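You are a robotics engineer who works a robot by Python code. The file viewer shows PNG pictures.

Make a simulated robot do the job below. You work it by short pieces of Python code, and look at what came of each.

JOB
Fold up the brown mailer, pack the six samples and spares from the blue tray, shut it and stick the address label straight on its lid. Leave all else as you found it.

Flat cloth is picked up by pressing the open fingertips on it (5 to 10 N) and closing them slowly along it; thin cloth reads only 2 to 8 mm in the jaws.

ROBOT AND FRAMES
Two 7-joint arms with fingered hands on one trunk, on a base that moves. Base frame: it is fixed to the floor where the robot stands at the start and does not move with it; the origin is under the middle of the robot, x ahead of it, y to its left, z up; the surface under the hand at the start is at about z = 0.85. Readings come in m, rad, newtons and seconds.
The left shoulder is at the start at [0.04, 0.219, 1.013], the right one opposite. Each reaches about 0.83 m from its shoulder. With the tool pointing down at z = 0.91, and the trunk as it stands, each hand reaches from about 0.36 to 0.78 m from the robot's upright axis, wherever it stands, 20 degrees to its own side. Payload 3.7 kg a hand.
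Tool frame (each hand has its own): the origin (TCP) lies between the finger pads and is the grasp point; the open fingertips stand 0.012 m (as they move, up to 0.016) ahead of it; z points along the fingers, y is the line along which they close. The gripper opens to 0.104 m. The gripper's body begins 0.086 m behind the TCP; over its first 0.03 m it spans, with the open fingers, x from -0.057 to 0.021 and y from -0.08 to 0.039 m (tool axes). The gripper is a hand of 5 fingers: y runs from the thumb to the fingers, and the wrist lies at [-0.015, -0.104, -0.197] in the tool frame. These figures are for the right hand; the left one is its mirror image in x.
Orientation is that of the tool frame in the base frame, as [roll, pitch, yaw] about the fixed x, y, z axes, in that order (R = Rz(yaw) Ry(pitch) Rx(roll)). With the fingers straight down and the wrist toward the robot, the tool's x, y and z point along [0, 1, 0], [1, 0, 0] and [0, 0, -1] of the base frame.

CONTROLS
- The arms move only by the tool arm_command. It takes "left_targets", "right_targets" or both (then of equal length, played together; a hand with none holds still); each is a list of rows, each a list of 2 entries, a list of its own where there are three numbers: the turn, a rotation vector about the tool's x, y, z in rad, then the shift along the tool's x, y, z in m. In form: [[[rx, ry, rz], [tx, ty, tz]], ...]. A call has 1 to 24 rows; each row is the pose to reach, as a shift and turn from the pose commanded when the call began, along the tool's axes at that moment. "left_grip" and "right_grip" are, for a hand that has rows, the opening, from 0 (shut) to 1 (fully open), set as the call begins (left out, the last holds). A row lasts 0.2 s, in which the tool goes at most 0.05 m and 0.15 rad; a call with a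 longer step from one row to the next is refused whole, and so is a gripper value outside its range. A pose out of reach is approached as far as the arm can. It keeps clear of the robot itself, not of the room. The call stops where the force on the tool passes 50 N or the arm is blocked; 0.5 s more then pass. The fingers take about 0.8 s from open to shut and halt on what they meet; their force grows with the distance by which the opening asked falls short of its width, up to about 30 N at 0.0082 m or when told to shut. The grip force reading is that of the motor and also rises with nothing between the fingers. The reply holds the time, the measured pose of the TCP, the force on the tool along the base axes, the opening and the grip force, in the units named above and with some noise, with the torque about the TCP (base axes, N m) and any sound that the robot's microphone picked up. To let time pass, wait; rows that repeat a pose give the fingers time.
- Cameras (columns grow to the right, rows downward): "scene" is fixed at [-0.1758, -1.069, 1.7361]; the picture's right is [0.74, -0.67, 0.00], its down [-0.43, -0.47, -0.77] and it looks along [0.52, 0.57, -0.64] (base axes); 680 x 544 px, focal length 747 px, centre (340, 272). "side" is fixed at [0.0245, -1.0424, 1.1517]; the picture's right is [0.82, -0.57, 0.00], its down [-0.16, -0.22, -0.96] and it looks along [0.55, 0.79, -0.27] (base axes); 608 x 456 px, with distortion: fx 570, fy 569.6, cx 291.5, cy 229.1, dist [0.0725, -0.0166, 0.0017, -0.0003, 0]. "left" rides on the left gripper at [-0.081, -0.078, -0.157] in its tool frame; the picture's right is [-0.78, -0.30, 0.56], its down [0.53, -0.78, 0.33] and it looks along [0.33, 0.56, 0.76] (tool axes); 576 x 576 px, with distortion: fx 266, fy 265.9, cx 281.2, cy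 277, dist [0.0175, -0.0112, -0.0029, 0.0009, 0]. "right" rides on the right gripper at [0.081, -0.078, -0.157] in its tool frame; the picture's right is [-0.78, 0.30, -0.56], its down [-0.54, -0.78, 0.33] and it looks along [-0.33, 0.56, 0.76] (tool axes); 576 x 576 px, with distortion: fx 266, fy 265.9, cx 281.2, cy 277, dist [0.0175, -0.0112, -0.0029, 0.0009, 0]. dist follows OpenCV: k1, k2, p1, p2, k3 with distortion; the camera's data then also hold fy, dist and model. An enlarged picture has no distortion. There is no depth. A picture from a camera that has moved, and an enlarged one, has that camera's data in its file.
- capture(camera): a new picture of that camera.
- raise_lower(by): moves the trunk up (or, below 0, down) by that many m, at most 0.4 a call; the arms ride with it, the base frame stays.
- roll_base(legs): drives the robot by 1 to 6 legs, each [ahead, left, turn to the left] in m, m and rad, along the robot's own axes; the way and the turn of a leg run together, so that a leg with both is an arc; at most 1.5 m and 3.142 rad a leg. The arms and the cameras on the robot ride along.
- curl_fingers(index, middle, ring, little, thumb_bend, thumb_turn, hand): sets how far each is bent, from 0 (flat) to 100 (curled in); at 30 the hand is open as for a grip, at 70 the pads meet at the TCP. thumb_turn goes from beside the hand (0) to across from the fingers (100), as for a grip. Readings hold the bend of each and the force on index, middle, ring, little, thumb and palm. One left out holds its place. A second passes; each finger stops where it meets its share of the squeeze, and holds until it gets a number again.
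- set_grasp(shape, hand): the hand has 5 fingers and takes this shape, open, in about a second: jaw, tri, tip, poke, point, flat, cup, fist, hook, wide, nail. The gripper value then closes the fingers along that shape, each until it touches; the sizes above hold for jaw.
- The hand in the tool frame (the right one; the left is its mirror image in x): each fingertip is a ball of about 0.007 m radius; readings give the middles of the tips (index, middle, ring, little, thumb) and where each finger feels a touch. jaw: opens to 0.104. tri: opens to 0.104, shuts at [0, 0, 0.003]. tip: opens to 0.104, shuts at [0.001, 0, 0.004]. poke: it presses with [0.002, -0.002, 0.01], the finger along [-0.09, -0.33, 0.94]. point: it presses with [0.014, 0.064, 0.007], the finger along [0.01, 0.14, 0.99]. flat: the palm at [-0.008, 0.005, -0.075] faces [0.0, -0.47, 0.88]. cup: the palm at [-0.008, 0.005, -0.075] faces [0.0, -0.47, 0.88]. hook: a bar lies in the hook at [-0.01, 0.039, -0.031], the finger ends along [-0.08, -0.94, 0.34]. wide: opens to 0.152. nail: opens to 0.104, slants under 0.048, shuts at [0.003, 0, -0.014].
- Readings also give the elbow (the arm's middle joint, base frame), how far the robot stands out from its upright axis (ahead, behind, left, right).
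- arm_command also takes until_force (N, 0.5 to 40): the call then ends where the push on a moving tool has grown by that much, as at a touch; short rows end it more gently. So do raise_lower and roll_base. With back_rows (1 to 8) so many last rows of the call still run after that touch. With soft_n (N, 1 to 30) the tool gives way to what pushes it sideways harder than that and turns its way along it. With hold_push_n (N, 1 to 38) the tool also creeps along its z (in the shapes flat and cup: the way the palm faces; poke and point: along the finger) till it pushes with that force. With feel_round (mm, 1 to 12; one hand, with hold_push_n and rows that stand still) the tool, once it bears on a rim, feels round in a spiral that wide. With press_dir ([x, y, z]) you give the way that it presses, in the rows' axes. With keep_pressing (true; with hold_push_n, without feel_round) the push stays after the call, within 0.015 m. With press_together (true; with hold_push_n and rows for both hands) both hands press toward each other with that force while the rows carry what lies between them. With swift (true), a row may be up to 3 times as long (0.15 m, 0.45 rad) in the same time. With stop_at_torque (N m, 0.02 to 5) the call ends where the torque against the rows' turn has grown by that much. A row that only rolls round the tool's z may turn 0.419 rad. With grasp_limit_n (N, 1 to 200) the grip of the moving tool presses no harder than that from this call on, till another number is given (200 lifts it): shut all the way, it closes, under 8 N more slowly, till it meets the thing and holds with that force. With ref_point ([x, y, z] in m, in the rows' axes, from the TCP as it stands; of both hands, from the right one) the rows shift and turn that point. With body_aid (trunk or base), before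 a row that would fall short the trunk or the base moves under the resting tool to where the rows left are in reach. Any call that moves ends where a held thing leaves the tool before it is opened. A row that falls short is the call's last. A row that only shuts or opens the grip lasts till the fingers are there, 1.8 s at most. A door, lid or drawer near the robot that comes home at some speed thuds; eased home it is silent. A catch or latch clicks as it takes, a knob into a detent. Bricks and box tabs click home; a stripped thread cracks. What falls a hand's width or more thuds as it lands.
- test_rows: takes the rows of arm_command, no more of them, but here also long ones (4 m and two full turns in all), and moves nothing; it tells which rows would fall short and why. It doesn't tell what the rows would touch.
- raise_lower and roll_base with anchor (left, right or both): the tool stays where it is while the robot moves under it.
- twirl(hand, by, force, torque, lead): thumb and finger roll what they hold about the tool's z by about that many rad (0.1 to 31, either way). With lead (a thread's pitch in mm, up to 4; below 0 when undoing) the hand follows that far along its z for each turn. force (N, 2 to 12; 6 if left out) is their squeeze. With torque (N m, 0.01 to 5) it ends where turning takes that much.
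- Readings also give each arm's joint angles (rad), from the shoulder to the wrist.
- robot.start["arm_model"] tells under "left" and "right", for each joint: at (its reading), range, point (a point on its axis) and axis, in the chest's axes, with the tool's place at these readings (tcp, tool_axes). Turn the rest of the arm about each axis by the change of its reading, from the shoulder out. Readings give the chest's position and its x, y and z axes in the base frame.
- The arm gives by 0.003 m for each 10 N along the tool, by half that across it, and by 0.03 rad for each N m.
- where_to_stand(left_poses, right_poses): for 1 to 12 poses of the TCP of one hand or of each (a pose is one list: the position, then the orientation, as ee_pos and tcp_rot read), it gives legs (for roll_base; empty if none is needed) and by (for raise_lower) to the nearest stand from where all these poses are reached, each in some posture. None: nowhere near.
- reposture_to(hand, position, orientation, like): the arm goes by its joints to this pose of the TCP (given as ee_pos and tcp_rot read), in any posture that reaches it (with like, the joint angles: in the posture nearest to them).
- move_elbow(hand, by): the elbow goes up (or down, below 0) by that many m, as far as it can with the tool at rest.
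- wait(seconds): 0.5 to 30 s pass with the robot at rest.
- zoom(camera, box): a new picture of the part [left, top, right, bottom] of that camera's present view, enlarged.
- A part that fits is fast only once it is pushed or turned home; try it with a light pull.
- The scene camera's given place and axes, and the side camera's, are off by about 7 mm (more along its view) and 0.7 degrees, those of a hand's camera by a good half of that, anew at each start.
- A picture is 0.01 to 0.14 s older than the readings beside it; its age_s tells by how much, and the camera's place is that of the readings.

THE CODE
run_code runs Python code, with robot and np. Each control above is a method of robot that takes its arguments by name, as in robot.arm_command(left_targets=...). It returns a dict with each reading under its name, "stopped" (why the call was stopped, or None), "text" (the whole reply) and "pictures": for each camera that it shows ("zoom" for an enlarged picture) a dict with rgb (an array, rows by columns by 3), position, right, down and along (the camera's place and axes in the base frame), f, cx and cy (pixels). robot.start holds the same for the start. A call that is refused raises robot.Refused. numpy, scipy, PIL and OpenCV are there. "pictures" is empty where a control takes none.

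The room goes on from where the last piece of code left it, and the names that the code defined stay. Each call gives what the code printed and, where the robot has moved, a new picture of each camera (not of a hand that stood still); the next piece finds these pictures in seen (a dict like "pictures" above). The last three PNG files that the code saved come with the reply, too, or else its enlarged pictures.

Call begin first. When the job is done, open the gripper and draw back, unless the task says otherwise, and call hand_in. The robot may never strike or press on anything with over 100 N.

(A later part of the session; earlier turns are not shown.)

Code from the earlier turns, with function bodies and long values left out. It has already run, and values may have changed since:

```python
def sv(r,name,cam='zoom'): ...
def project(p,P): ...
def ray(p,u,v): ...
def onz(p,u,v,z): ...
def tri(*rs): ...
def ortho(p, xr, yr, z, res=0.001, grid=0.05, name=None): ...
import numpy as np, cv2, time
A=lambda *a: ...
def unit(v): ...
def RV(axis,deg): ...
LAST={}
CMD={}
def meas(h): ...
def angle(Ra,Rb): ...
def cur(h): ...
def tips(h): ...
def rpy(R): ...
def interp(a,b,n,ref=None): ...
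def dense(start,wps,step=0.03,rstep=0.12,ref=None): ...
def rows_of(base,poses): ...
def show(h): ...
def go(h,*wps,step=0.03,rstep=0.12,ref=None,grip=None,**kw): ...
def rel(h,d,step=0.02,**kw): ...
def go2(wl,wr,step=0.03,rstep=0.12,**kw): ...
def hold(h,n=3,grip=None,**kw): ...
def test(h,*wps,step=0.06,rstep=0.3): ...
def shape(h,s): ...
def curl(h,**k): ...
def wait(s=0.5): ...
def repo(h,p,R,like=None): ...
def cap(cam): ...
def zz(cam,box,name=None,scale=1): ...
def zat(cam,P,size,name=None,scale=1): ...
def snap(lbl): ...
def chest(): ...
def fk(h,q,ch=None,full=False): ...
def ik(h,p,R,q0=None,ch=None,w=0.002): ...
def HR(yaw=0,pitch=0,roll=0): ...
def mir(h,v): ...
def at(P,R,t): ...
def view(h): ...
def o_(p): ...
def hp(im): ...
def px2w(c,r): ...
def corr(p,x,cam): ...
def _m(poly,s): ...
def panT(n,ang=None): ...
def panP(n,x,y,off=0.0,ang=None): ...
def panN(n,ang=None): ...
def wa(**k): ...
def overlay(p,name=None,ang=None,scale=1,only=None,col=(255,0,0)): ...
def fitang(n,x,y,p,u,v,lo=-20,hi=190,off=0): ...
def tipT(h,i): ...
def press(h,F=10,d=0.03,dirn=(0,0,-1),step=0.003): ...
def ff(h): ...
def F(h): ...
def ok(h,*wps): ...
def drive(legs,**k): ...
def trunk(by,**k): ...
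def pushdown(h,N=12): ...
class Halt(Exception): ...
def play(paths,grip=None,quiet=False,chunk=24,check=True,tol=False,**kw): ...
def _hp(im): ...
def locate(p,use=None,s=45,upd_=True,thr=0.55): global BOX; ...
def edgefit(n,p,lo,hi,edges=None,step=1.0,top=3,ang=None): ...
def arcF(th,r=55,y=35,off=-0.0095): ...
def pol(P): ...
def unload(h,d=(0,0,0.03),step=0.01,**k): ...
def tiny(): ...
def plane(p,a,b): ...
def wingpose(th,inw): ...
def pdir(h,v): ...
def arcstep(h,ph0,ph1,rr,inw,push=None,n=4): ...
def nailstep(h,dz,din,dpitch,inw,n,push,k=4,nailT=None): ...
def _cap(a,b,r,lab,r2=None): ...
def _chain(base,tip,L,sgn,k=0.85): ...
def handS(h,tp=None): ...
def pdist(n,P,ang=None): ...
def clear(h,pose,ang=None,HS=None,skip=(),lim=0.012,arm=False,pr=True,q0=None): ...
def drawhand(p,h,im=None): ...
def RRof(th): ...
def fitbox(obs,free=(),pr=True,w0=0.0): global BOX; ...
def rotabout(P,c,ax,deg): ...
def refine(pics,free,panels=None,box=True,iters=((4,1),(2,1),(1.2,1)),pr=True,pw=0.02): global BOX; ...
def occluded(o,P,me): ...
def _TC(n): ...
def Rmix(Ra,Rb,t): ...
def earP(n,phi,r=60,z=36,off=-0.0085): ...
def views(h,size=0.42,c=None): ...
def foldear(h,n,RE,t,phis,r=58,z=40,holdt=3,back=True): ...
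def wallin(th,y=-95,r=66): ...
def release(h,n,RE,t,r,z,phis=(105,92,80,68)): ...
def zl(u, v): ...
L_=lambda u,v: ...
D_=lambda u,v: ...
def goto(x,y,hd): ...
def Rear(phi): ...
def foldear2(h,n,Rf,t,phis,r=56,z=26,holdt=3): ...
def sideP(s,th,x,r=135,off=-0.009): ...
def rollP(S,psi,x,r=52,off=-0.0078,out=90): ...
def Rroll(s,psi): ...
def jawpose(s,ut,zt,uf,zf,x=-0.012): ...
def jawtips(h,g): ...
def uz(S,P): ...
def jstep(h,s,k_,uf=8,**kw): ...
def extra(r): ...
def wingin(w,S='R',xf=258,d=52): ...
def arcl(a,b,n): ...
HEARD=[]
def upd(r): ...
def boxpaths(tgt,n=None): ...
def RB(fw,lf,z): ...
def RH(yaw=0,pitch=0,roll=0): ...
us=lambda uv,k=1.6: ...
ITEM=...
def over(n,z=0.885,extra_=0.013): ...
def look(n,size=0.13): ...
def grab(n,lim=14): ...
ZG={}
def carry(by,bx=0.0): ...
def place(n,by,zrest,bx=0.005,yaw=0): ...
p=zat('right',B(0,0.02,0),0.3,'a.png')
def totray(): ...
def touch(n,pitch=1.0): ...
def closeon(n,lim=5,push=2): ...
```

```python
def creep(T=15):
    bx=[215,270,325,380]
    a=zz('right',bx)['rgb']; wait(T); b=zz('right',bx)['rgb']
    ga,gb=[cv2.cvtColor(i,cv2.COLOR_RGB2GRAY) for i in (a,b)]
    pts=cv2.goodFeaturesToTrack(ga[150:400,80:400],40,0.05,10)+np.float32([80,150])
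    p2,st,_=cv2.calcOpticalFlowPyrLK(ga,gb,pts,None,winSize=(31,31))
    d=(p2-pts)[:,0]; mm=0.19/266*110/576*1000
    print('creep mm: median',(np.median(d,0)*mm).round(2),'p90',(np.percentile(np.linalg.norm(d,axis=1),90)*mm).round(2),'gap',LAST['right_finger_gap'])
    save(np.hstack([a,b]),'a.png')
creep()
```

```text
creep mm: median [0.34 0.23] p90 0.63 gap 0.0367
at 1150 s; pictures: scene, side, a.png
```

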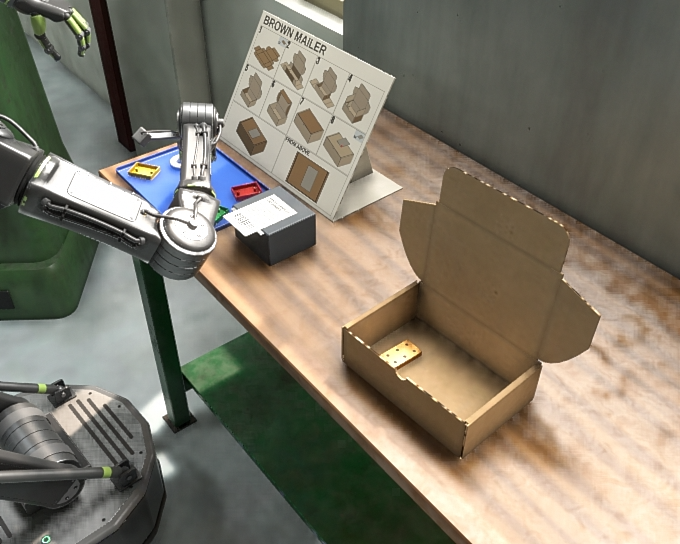

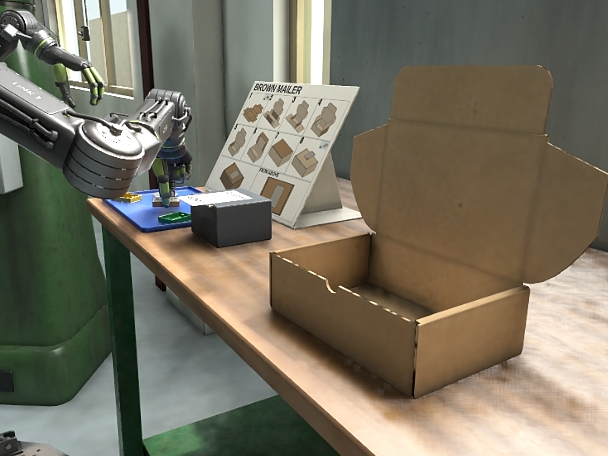

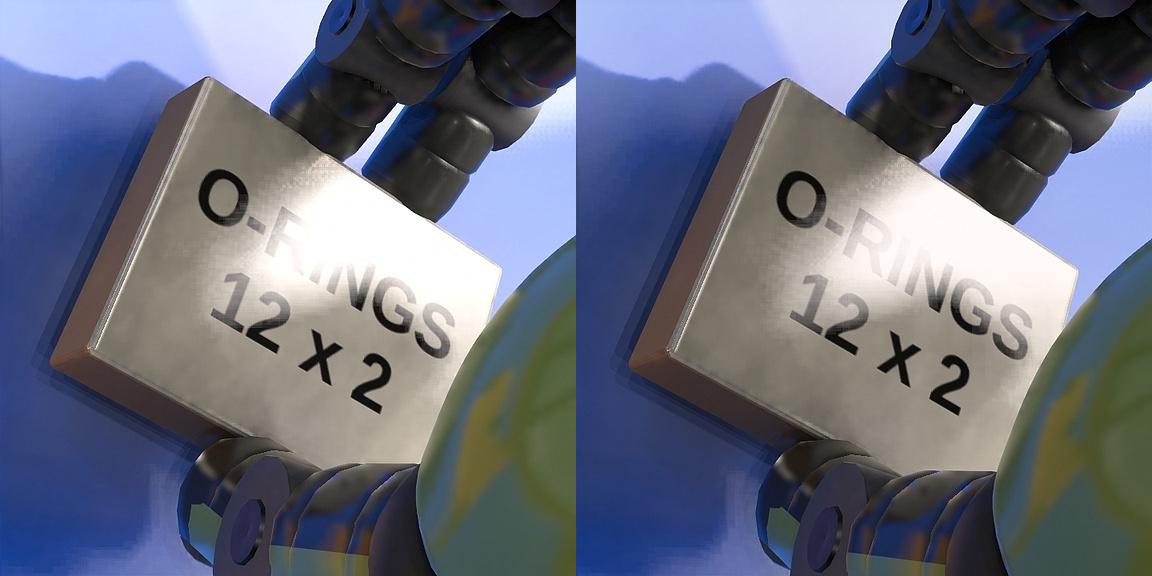

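```python
def carry(by,bx=0.005):
    p,R=cur('right'); go('right',(A(p[0],p[1],0.985),R),step=0.025)
    x0,y0,_=LAST['robot x, y, heading']
    go('right',(A(0.45,y0-0.15,0.99),HR(0,1)),step=0.025,rstep=0.11)
    goto(0.02,B(0,by,0)[1]+0.15,0); print('gap',LAST['right_finger_gap'],ff('right'))
    if max(ff('right'))<1: raise Halt('lost')
def place(n,by,zrest,bx=0.005,yaw=0):
    R=BR(yaw,1); zc=ZG[n]-0.854+zrest
    q=go('right',(B(bx,by,0.125),R),(B(bx,by,0.10),R),step=0.015)
    q=go('right',(B(bx,by,zc+0.006),R),step=0.005,until_force=5)
    if q['stopped']: show('right'); raise Halt('touched early')
    q=go('right',(B(bx,by,zc-0.001),R),step=0.001,until_force=2.5,quiet=True); print('down at',toB(meas('right')[0])[2].round(4),'expected',round(zc,4),F('right'),q['stopped'])
    hold('right',4,grip=(ITEM[n][3]+0.009)/0.104,tol=True); print('open',ff('right'),F('right'))
    q=go('right',(B(bx,by,zc+0.02),R),step=0.004,until_force=4); q=go('right',(B(bx,by,0.12),R),step=0.012,until_force=5)
    go('right',(B(-0.03,by,0.16),R),step=0.02)
def inbox():
    p=zat('right',B(0,0.0,0),0.33,'a.png'); save(orthoB(p,(-0.09,0.09),(-0.13,0.13),0.014,0.0004),'b.png')
for z in (0.08,0.05,0.017): clear('right',(B(0.005,-0.052,z),BR(0,1)),lim=0.015)
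carry(-0.052); place('oring',-0.052,0.0033); inbox()
```

```text
[] 
[] 
[(3, 'base', 'thumb_tip'), (6, 'table', 'thumb_tip'), (13, 'inR', 'little'), (14, 'back', 'middle')] 
base [0.0183, -0.501, -0.002] None 
gap 0.0367 [2.5, 2.5, 0.1, 0.1, 4.9, 0.0]
down at 0.0157 expected 0.0157 [0.  0.2 1.1] stopped in row 7 (right hand): the force on the tool changed by as much as was asked; the commanded pose now lies on the row's line, as far along as the tool got
open [0.0, 0.0, 0.1, 0.0, 0.0, 0.0] [-0.5 -0.3 -0.2]
at 1173 s; pictures: scene, right, left, side, a.png, b.png
```

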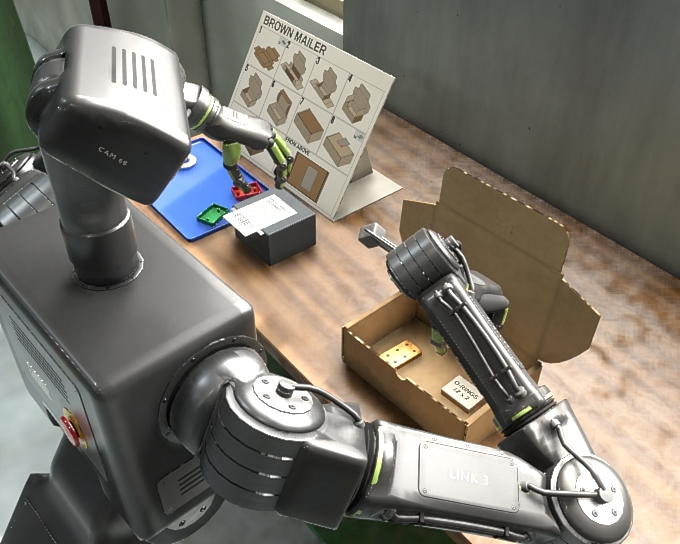

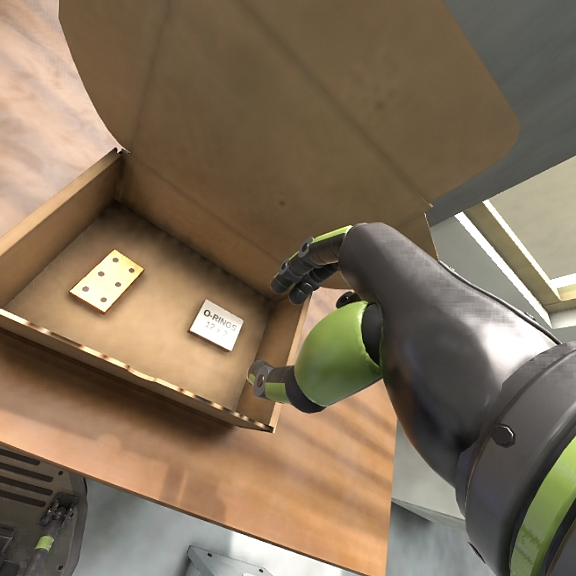

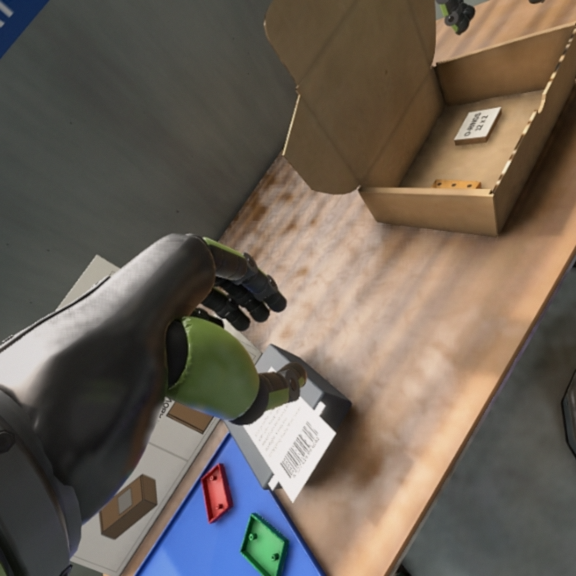

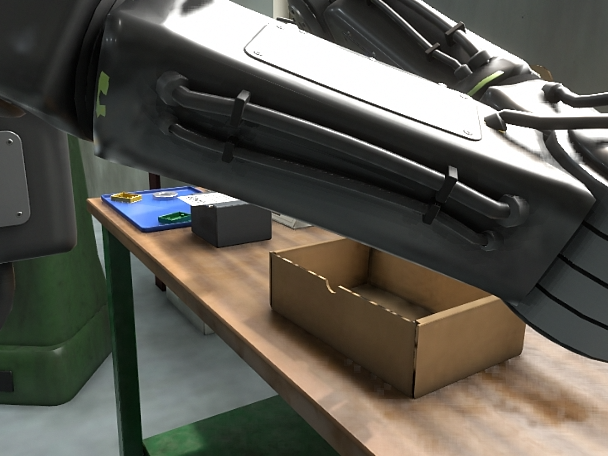

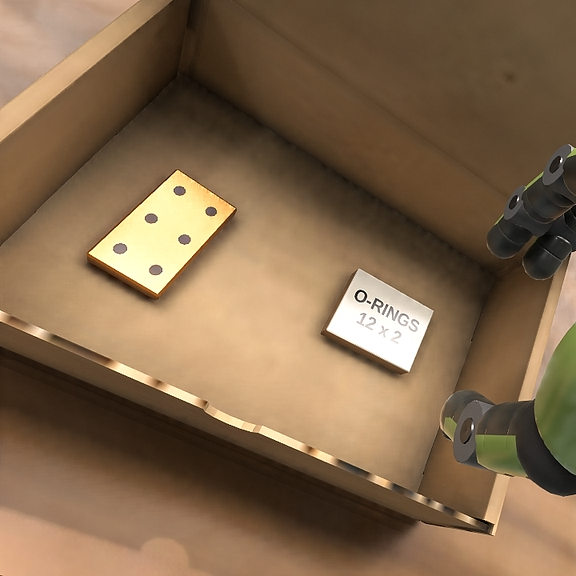

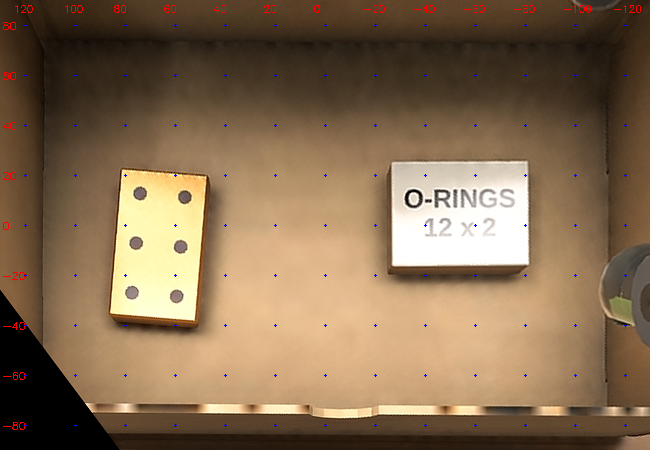

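```python
totray()
shape('right','nail')
for g in (0.7,0.6,0.55,0.5,0.45,0.4,0.3,0.15):
    hold('right',3,grip=g,grasp_limit_n=200); print(g,LAST['right_finger_gap'],np.round(A(LAST['right_fingertips'])[[0,1,4]]*1000,1).tolist(),LAST['right_bend'])
    if g in (0.6,0.45): globals()['im%d'%(g*100)]=zat('scene',meas('right')[0]+A(0,0,0.03),0.2)['rgb']
save(np.hstack([im60,im45]),'a.png')
pr_=zat('right',A(0.522,0.195,0.86),0.1); pl=zat('left',A(0.522,0.195,0.86),0.1); save(np.hstack([pr_['rgb'],pl['rgb']]),'b.png'); pd=zat('side',A(0.522,0.195,0.86),0.1,'c.png')
```

```text
base [0.0239, 0.1679, -0.001] None 
0.7 0.073 [[-0.4, 42.7, 4.4], [-9.2, -4.5, -46.5], [0.1, -45.5, 3.2]] [42.0, 93.0, 95.0, 96.0, 41.0, 100.0]
0.6 0.0623 [[-0.7, 38.0, -2.9], [-9.2, -4.5, -46.5], [0.1, -38.8, -4.0]] [49.0, 93.0, 95.0, 96.0, 38.0, 100.0]
0.55 0.0572 [[0.0, 35.6, -7.1], [-9.0, -4.2, -48.0], [0.3, -36.0, -8.2]] [53.0, 93.0, 95.0, 96.0, 38.0, 100.0]
0.5 0.0525 [[-0.3, 34.0, -11.7], [-9.5, -3.6, -46.8], [0.4, -33.9, -12.1]] [56.0, 93.0, 95.0, 96.0, 38.0, 100.0]
0.45 0.0477 [[1.2, 30.4, -14.0], [-9.5, -3.6, -46.8], [1.0, -31.1, -14.7]] [61.0, 93.0, 95.0, 96.0, 39.0, 100.0]
0.4 0.0407 [[1.8, 26.6, -14.0], [-9.5, -3.6, -46.8], [1.4, -29.1, -15.0]] [64.0, 93.0, 95.0, 96.0, 42.0, 100.0]
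0.3 0.0302 [[2.3, 22.8, -13.8], [-9.5, -3.6, -46.8], [2.1, -23.3, -15.4]] [70.0, 93.0, 95.0, 96.0, 50.0, 100.0]
0.15 0.0153 [[3.0, 15.3, -13.6], [-9.5, -3.6, -46.8], [3.4, -15.1, -14.6]] [73.0, 93.0, 95.0, 96.0, 50.0, 100.0]
at 1190 s; pictures: scene, right, left, side, a.png, b.png, c.png
```

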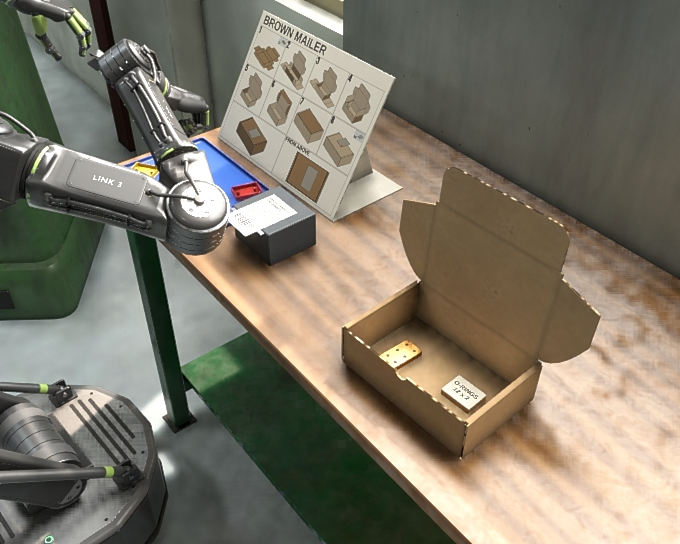

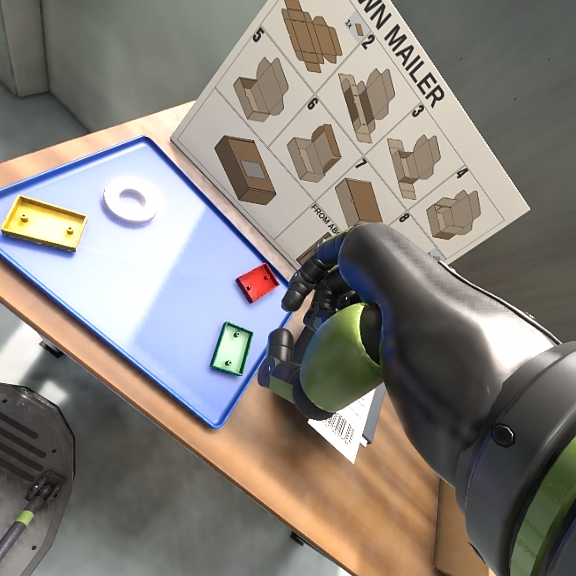

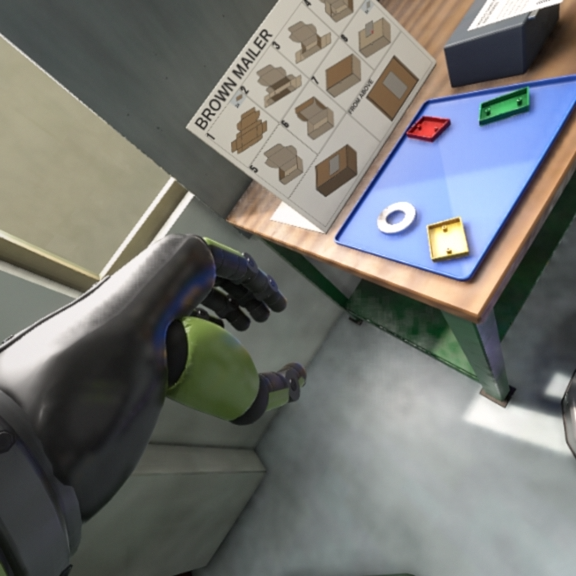

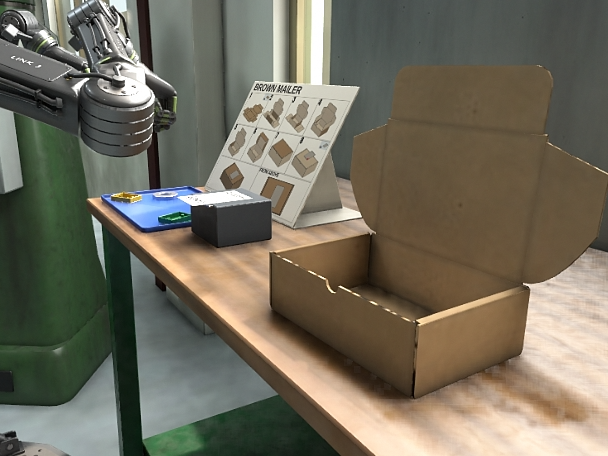

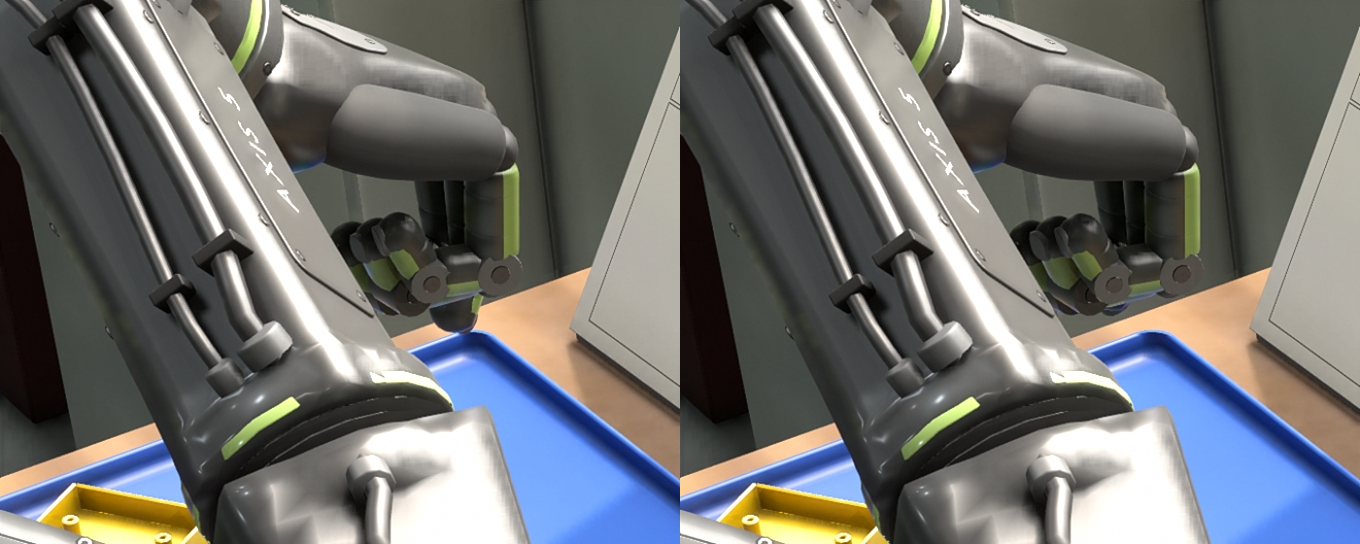

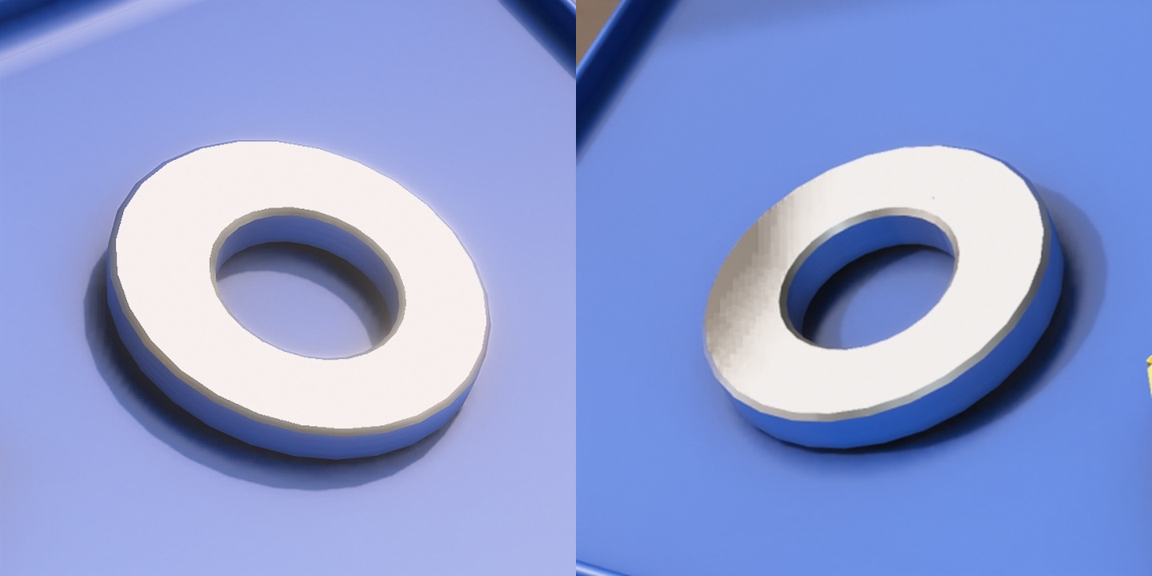

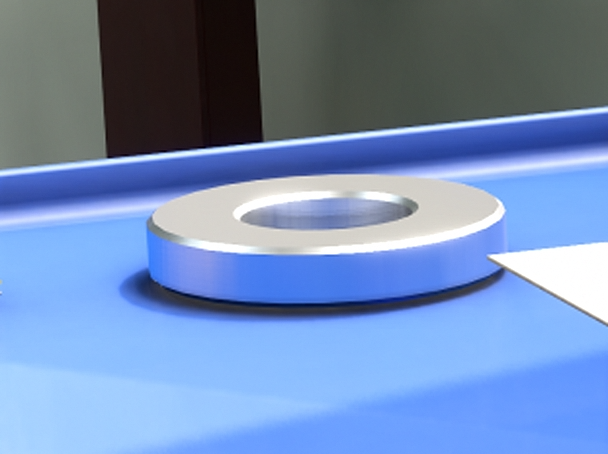

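```python
t=tri(ray(pr_,307,283),ray(pl,293,278),ray(pd,326,210)); print(t)
ITEM['ring']=(t[0][0],t[0][1],45,0.057,0.864)
shape('right','tri'); over('ring',extra_=0.011); touch('ring')
closeon('ring',lim=9,push=3); creep(15)
zat('side',meas('right')[0],0.12,'b.png')
```

```text
(array([0.5237, 0.1932, 0.8629]), [np.float64(0.0006940543171723304), np.float64(0.001091829698733502), np.float64(0.0011448725372926944)])
[(3, 'table', 'middle_tip')] ikerr 0.0000 q [ 0.96  0.35 -1.16  1.65  0.79 -1.14  0.36]
None
right p [0.5251 0.1914 0.8832] rpy [180.   -0.1 134.9] F [0.1, -0.4, 0.0] gap 0.0674 ff [0.0, 0.0, 0.1, 0.0, 0.0, 0.1] q [ 1.    0.36 -1.14  1.67  0.82 -1.18  0.37]
touch z 0.8664 [-0.3  0.8  2.8] [0.0, 0.0, 0.0, 0.0, 1.9, 0.0] True [0.8639 0.8631 0.8618] [None, None, None, None, [0.0046, -0.0468, 0.0116]]
right p [0.5258 0.192  0.866 ] rpy [178.8   0.  135.4] F [0.1, -1.6, 2.9] gap 0.049 ff [3.8, 4.0, 0.0, 0.0, 10.7, 0.1] q [ 0.96  0.36 -1.15  1.65  0.79 -1.13  0.35]
[[0.0082, 0.0267, 0.0038], [-0.007, 0.0243, 0.0043], None, None, [0.001, -0.0338, 0.0043]]
0.0483 [4.0, 4.3, 0.0, 0.0, 8.5, 0.1] [[0.0074, 0.0273, 0.0042], [-0.0075, 0.0236, 0.0039], None, None, [0.0, -0.0305, 0.0035]] [0.12, -0.07, -1.49]
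0.0484 [3.9, 4.3, 0.0, 0.0, 8.5, 0.0] [[0.0094, 0.0273, 0.0036], [-0.0072, 0.0239, 0.004], None, None, [0.0009, -0.0298, 0.0029]] [-0.02, -0.16, -1.61]
0.0484 [3.9, 4.6, 0.0, 0.0, 8.7, 0.0] [[0.0089, 0.0264, 0.0045], [-0.007, 0.0256, 0.0041], None, None, [-0.0002, -0.0295, 0.0033]] [0.02, 0.12, -1.71]
lift 0.011099999999999999
creep mm: median [-0.28  0.68] p90 2.44 gap 0.0483
at 1229 s; pictures: scene, right, side, a.png, b.png
```

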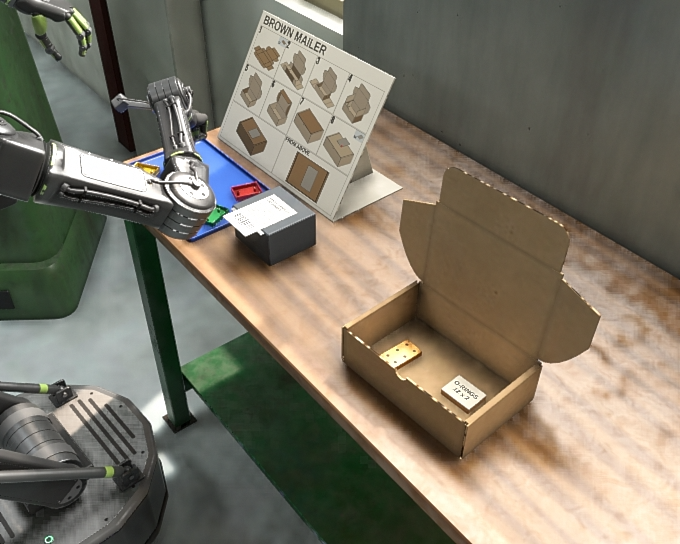

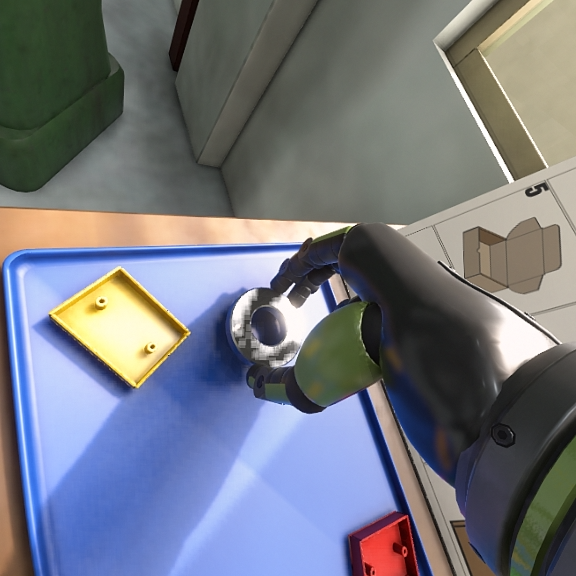

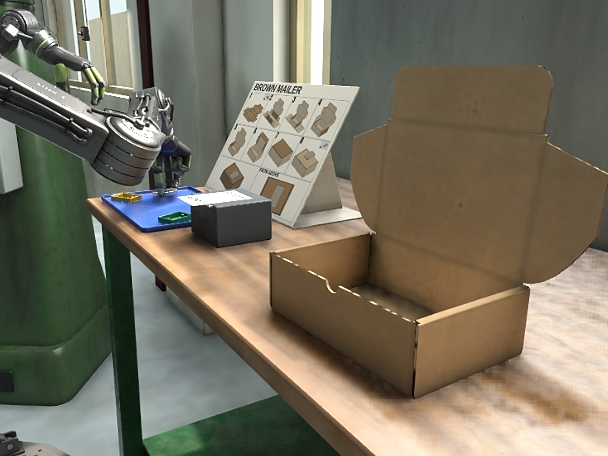

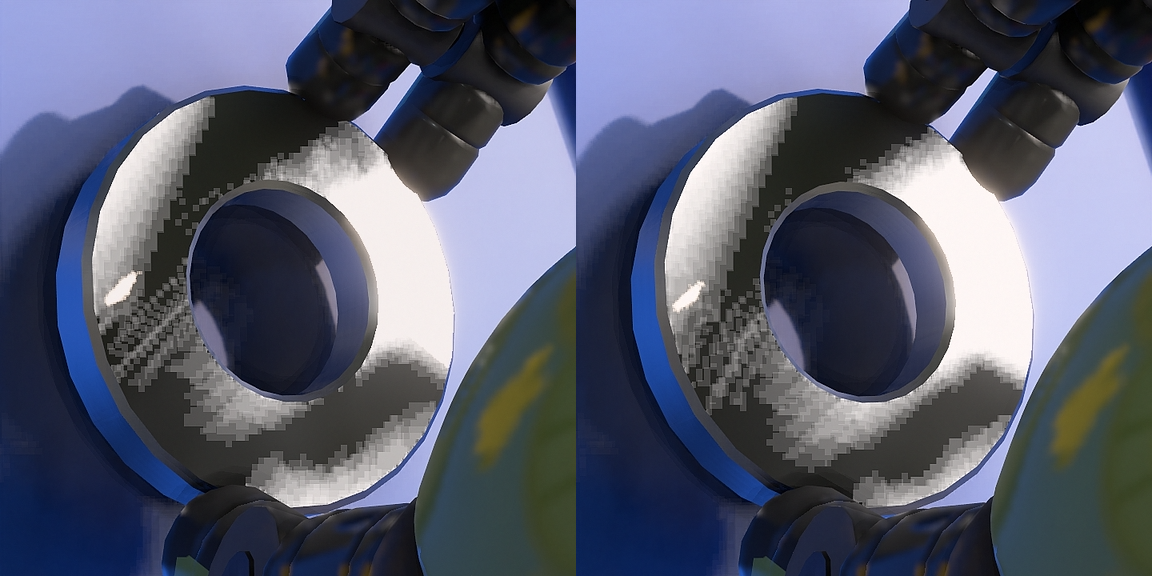

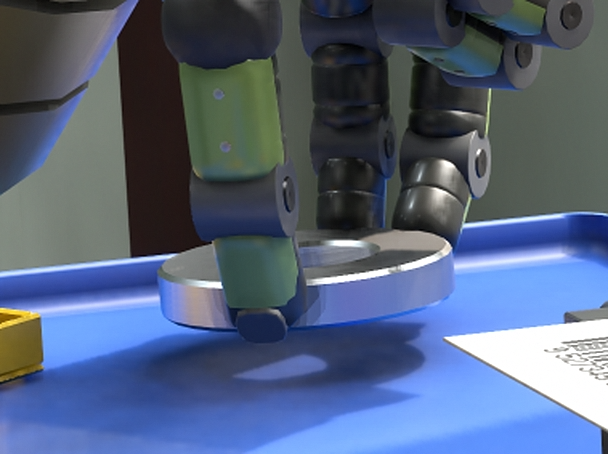

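```python
p,R=cur('right'); Ry=HR(29.5,1); zt=ZG['ring']+0.011
go('right',(A(p[0],p[1],zt+0.008),R),(A(0.4405,0.2185,zt+0.008),Ry),step=0.012,rstep=0.05)
q=go('right',(A(0.4405,0.2185,zt-0.003),Ry),step=0.001,until_force=2.5,quiet=True); wait(0.5); show('right'); print(zt,q['stopped'])
hold('right',4,grip=0.66,tol=True); show('right')
save(np.hstack([zat(c,meas('right')[0],0.11)['rgb'] for c in ('right','left')]),'a.png'); zat('side',meas('right')[0],0.12,'b.png')
```

```text
right p [0.442  0.2172 0.8786] rpy [178.9   0.1 119.3] F [0.3, -0.7, -0.3] gap 0.0484 ff [4.1, 3.9, 0.0, 0.0, 8.4, 0.1] q [ 0.85  0.28 -1.2   1.97  0.43 -1.49  0.86]
0.877 stopped in row 8 (right hand): the force on the tool changed by as much as was asked; the commanded pose now lies on the row's line, as far along as the tool got
right p [0.4419 0.2171 0.8783] rpy [178.9   0.1 119.3] F [0.4, 0.8, -0.8] gap 0.07 ff [0.1, 0.0, 0.0, 0.0, 0.1, 0.1] q [ 0.85  0.28 -1.2   1.97  0.43 -1.49  0.86]
at 1235 s; pictures: scene, right, side, a.png, b.png
```

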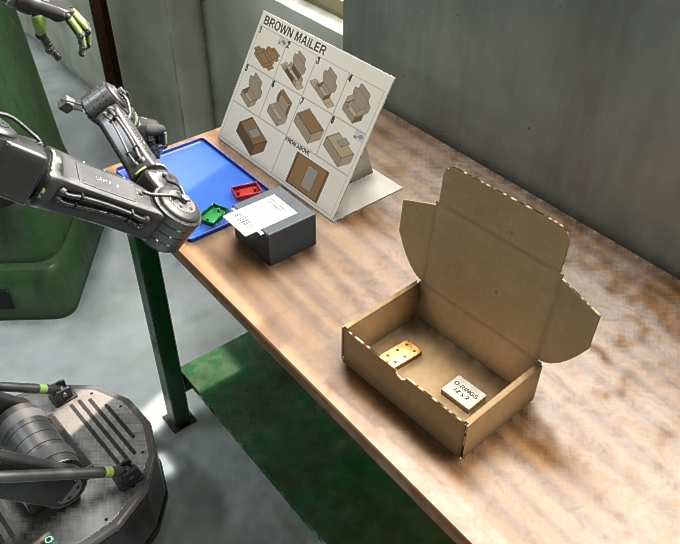

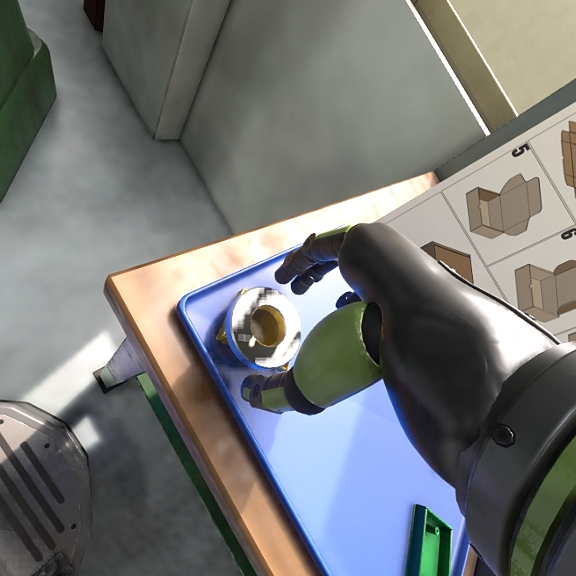

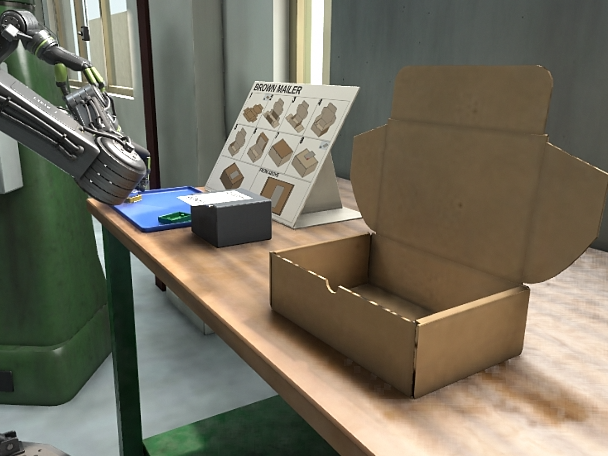

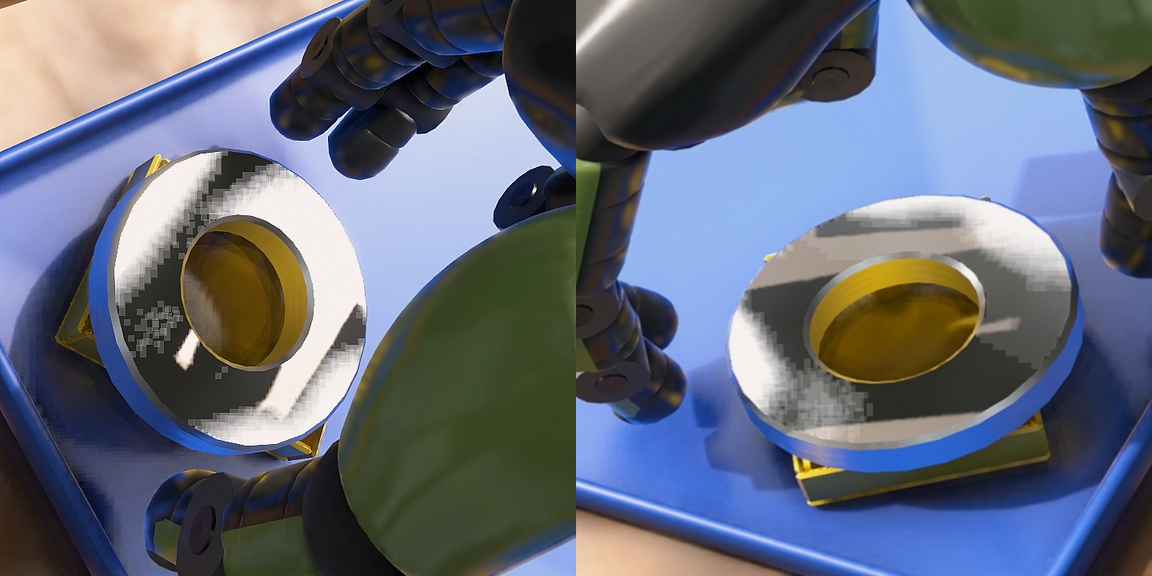

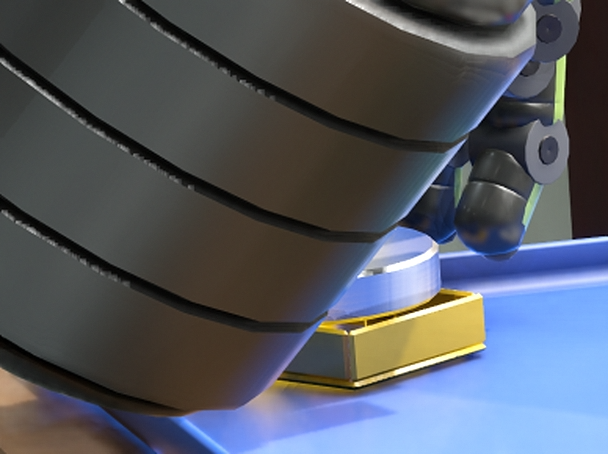

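```python
pa=zat('right',meas('right')[0],0.11); pb=zat('left',meas('right')[0],0.11)
t=tri(ray(pa,248,292),ray(pb,319,318)); print(t); c=t[0]
print('in tool',meas('right')[1].T@(c-meas('right')[0]))
e=c-meas('right')[0]; e[2]=0
p,R=cur('right'); go('right',(A(p[0],p[1],0.873)+e,Ry),step=0.002,until_force=3); show('right')
hold('right',8,grip=0,grasp_limit_n=13); show('right'); print(LAST['right_touch']); ZG['ring']=meas('right')[0][2]-0.011
rel('right',(0,0,0.012),step=0.004,tol=True); creep(15); print(LAST['right_touch'],LAST['right_mean force'])
save(zat('left',meas('right')[0],0.11)['rgb'],'b.png')
```

```text
(array([0.4353, 0.2213, 0.8763]), [np.float64(0.00014660755059958688), np.float64(0.00014660755059957257)])
in tool [ 0.0069 -0.0037  0.0019]
right p [0.4349 0.2203 0.8733] rpy [179.    0.1 119.6] F [0.2, -0.5, 2.5] gap 0.0701 ff [0.0, 0.0, 0.0, 0.1, 2.8, 0.1] q [ 0.84  0.27 -1.22  1.98  0.41 -1.49  0.87]
right p [0.4345 0.2209 0.8733] rpy [178.9   0.1 119.4] F [0.5, 0.0, -0.4] gap 0.0503 ff [7.2, 4.9, 0.0, 0.0, 12.4, 0.0] q [ 0.84  0.27 -1.22  1.97  0.41 -1.49  0.87]
[[0.0077, 0.026, 0.0042], [-0.0072, 0.0264, 0.0033], None, None, [-0.0003, -0.0305, 0.0026]]
creep mm: median [-0.    0.86] p90 0.97 gap 0.0505
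[[0.0058, 0.0262, 0.0033], [-0.0071, 0.0264, 0.0029], None, None, [0.0, -0.03, 0.0033]] [-0.01, -0.02, -1.54]
at 1255 s; pictures: scene, right, side, a.png, b.png
```

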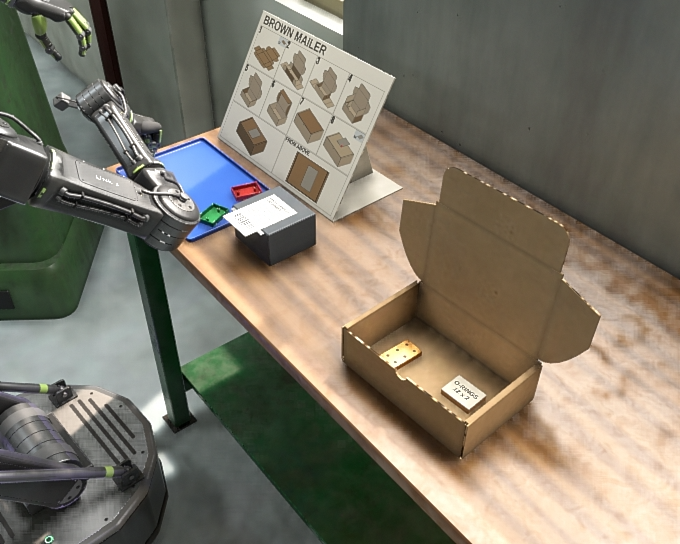

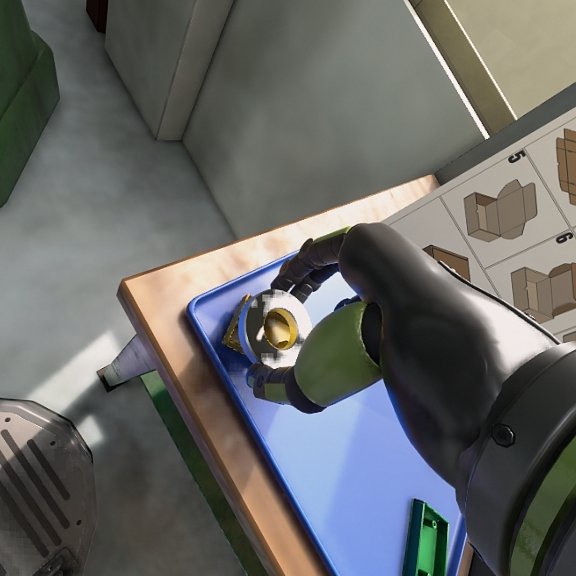

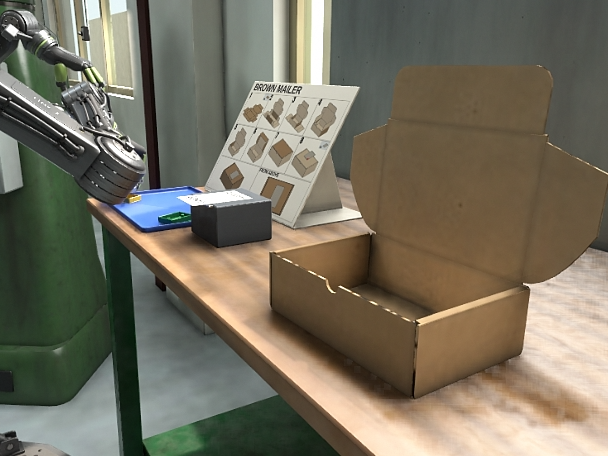

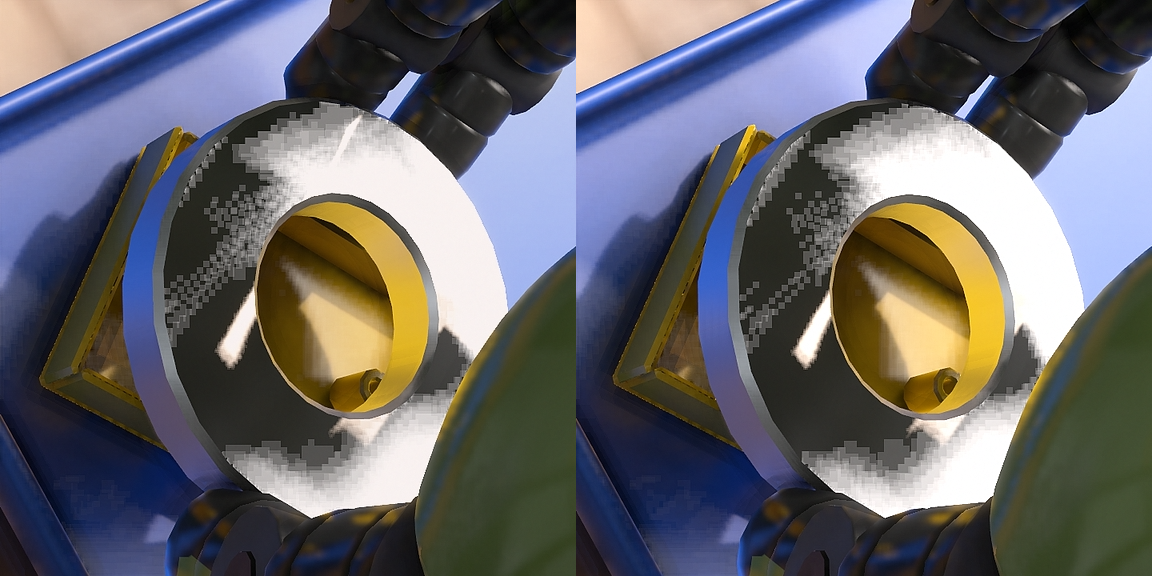

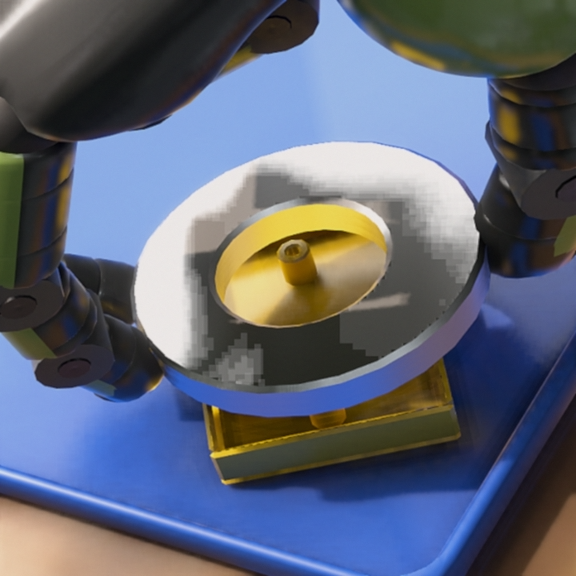

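```python
ZG['ring']=0.8662
carry(0.011); place('ring',0.011,0.0033); inbox()
```

```text
base [0.017, -0.4271, -0.001] None 
gap 0.0499 [8.0, 5.9, 0.1, 0.1, 12.6, 0.0]
down at 0.0153 expected 0.0155 [0.2 0.5 0.2] stopped in row 7 (right hand): the force on the tool changed by as much as was asked; the commanded pose now lies on the row's line, as far along as the tool got
open [0.0, 0.0, 0.1, 0.1, 0.2, 0.0] [ 0.5  0.1 -0.3]
at 1278 s; pictures: scene, right, left, side, a.png, b.png
```

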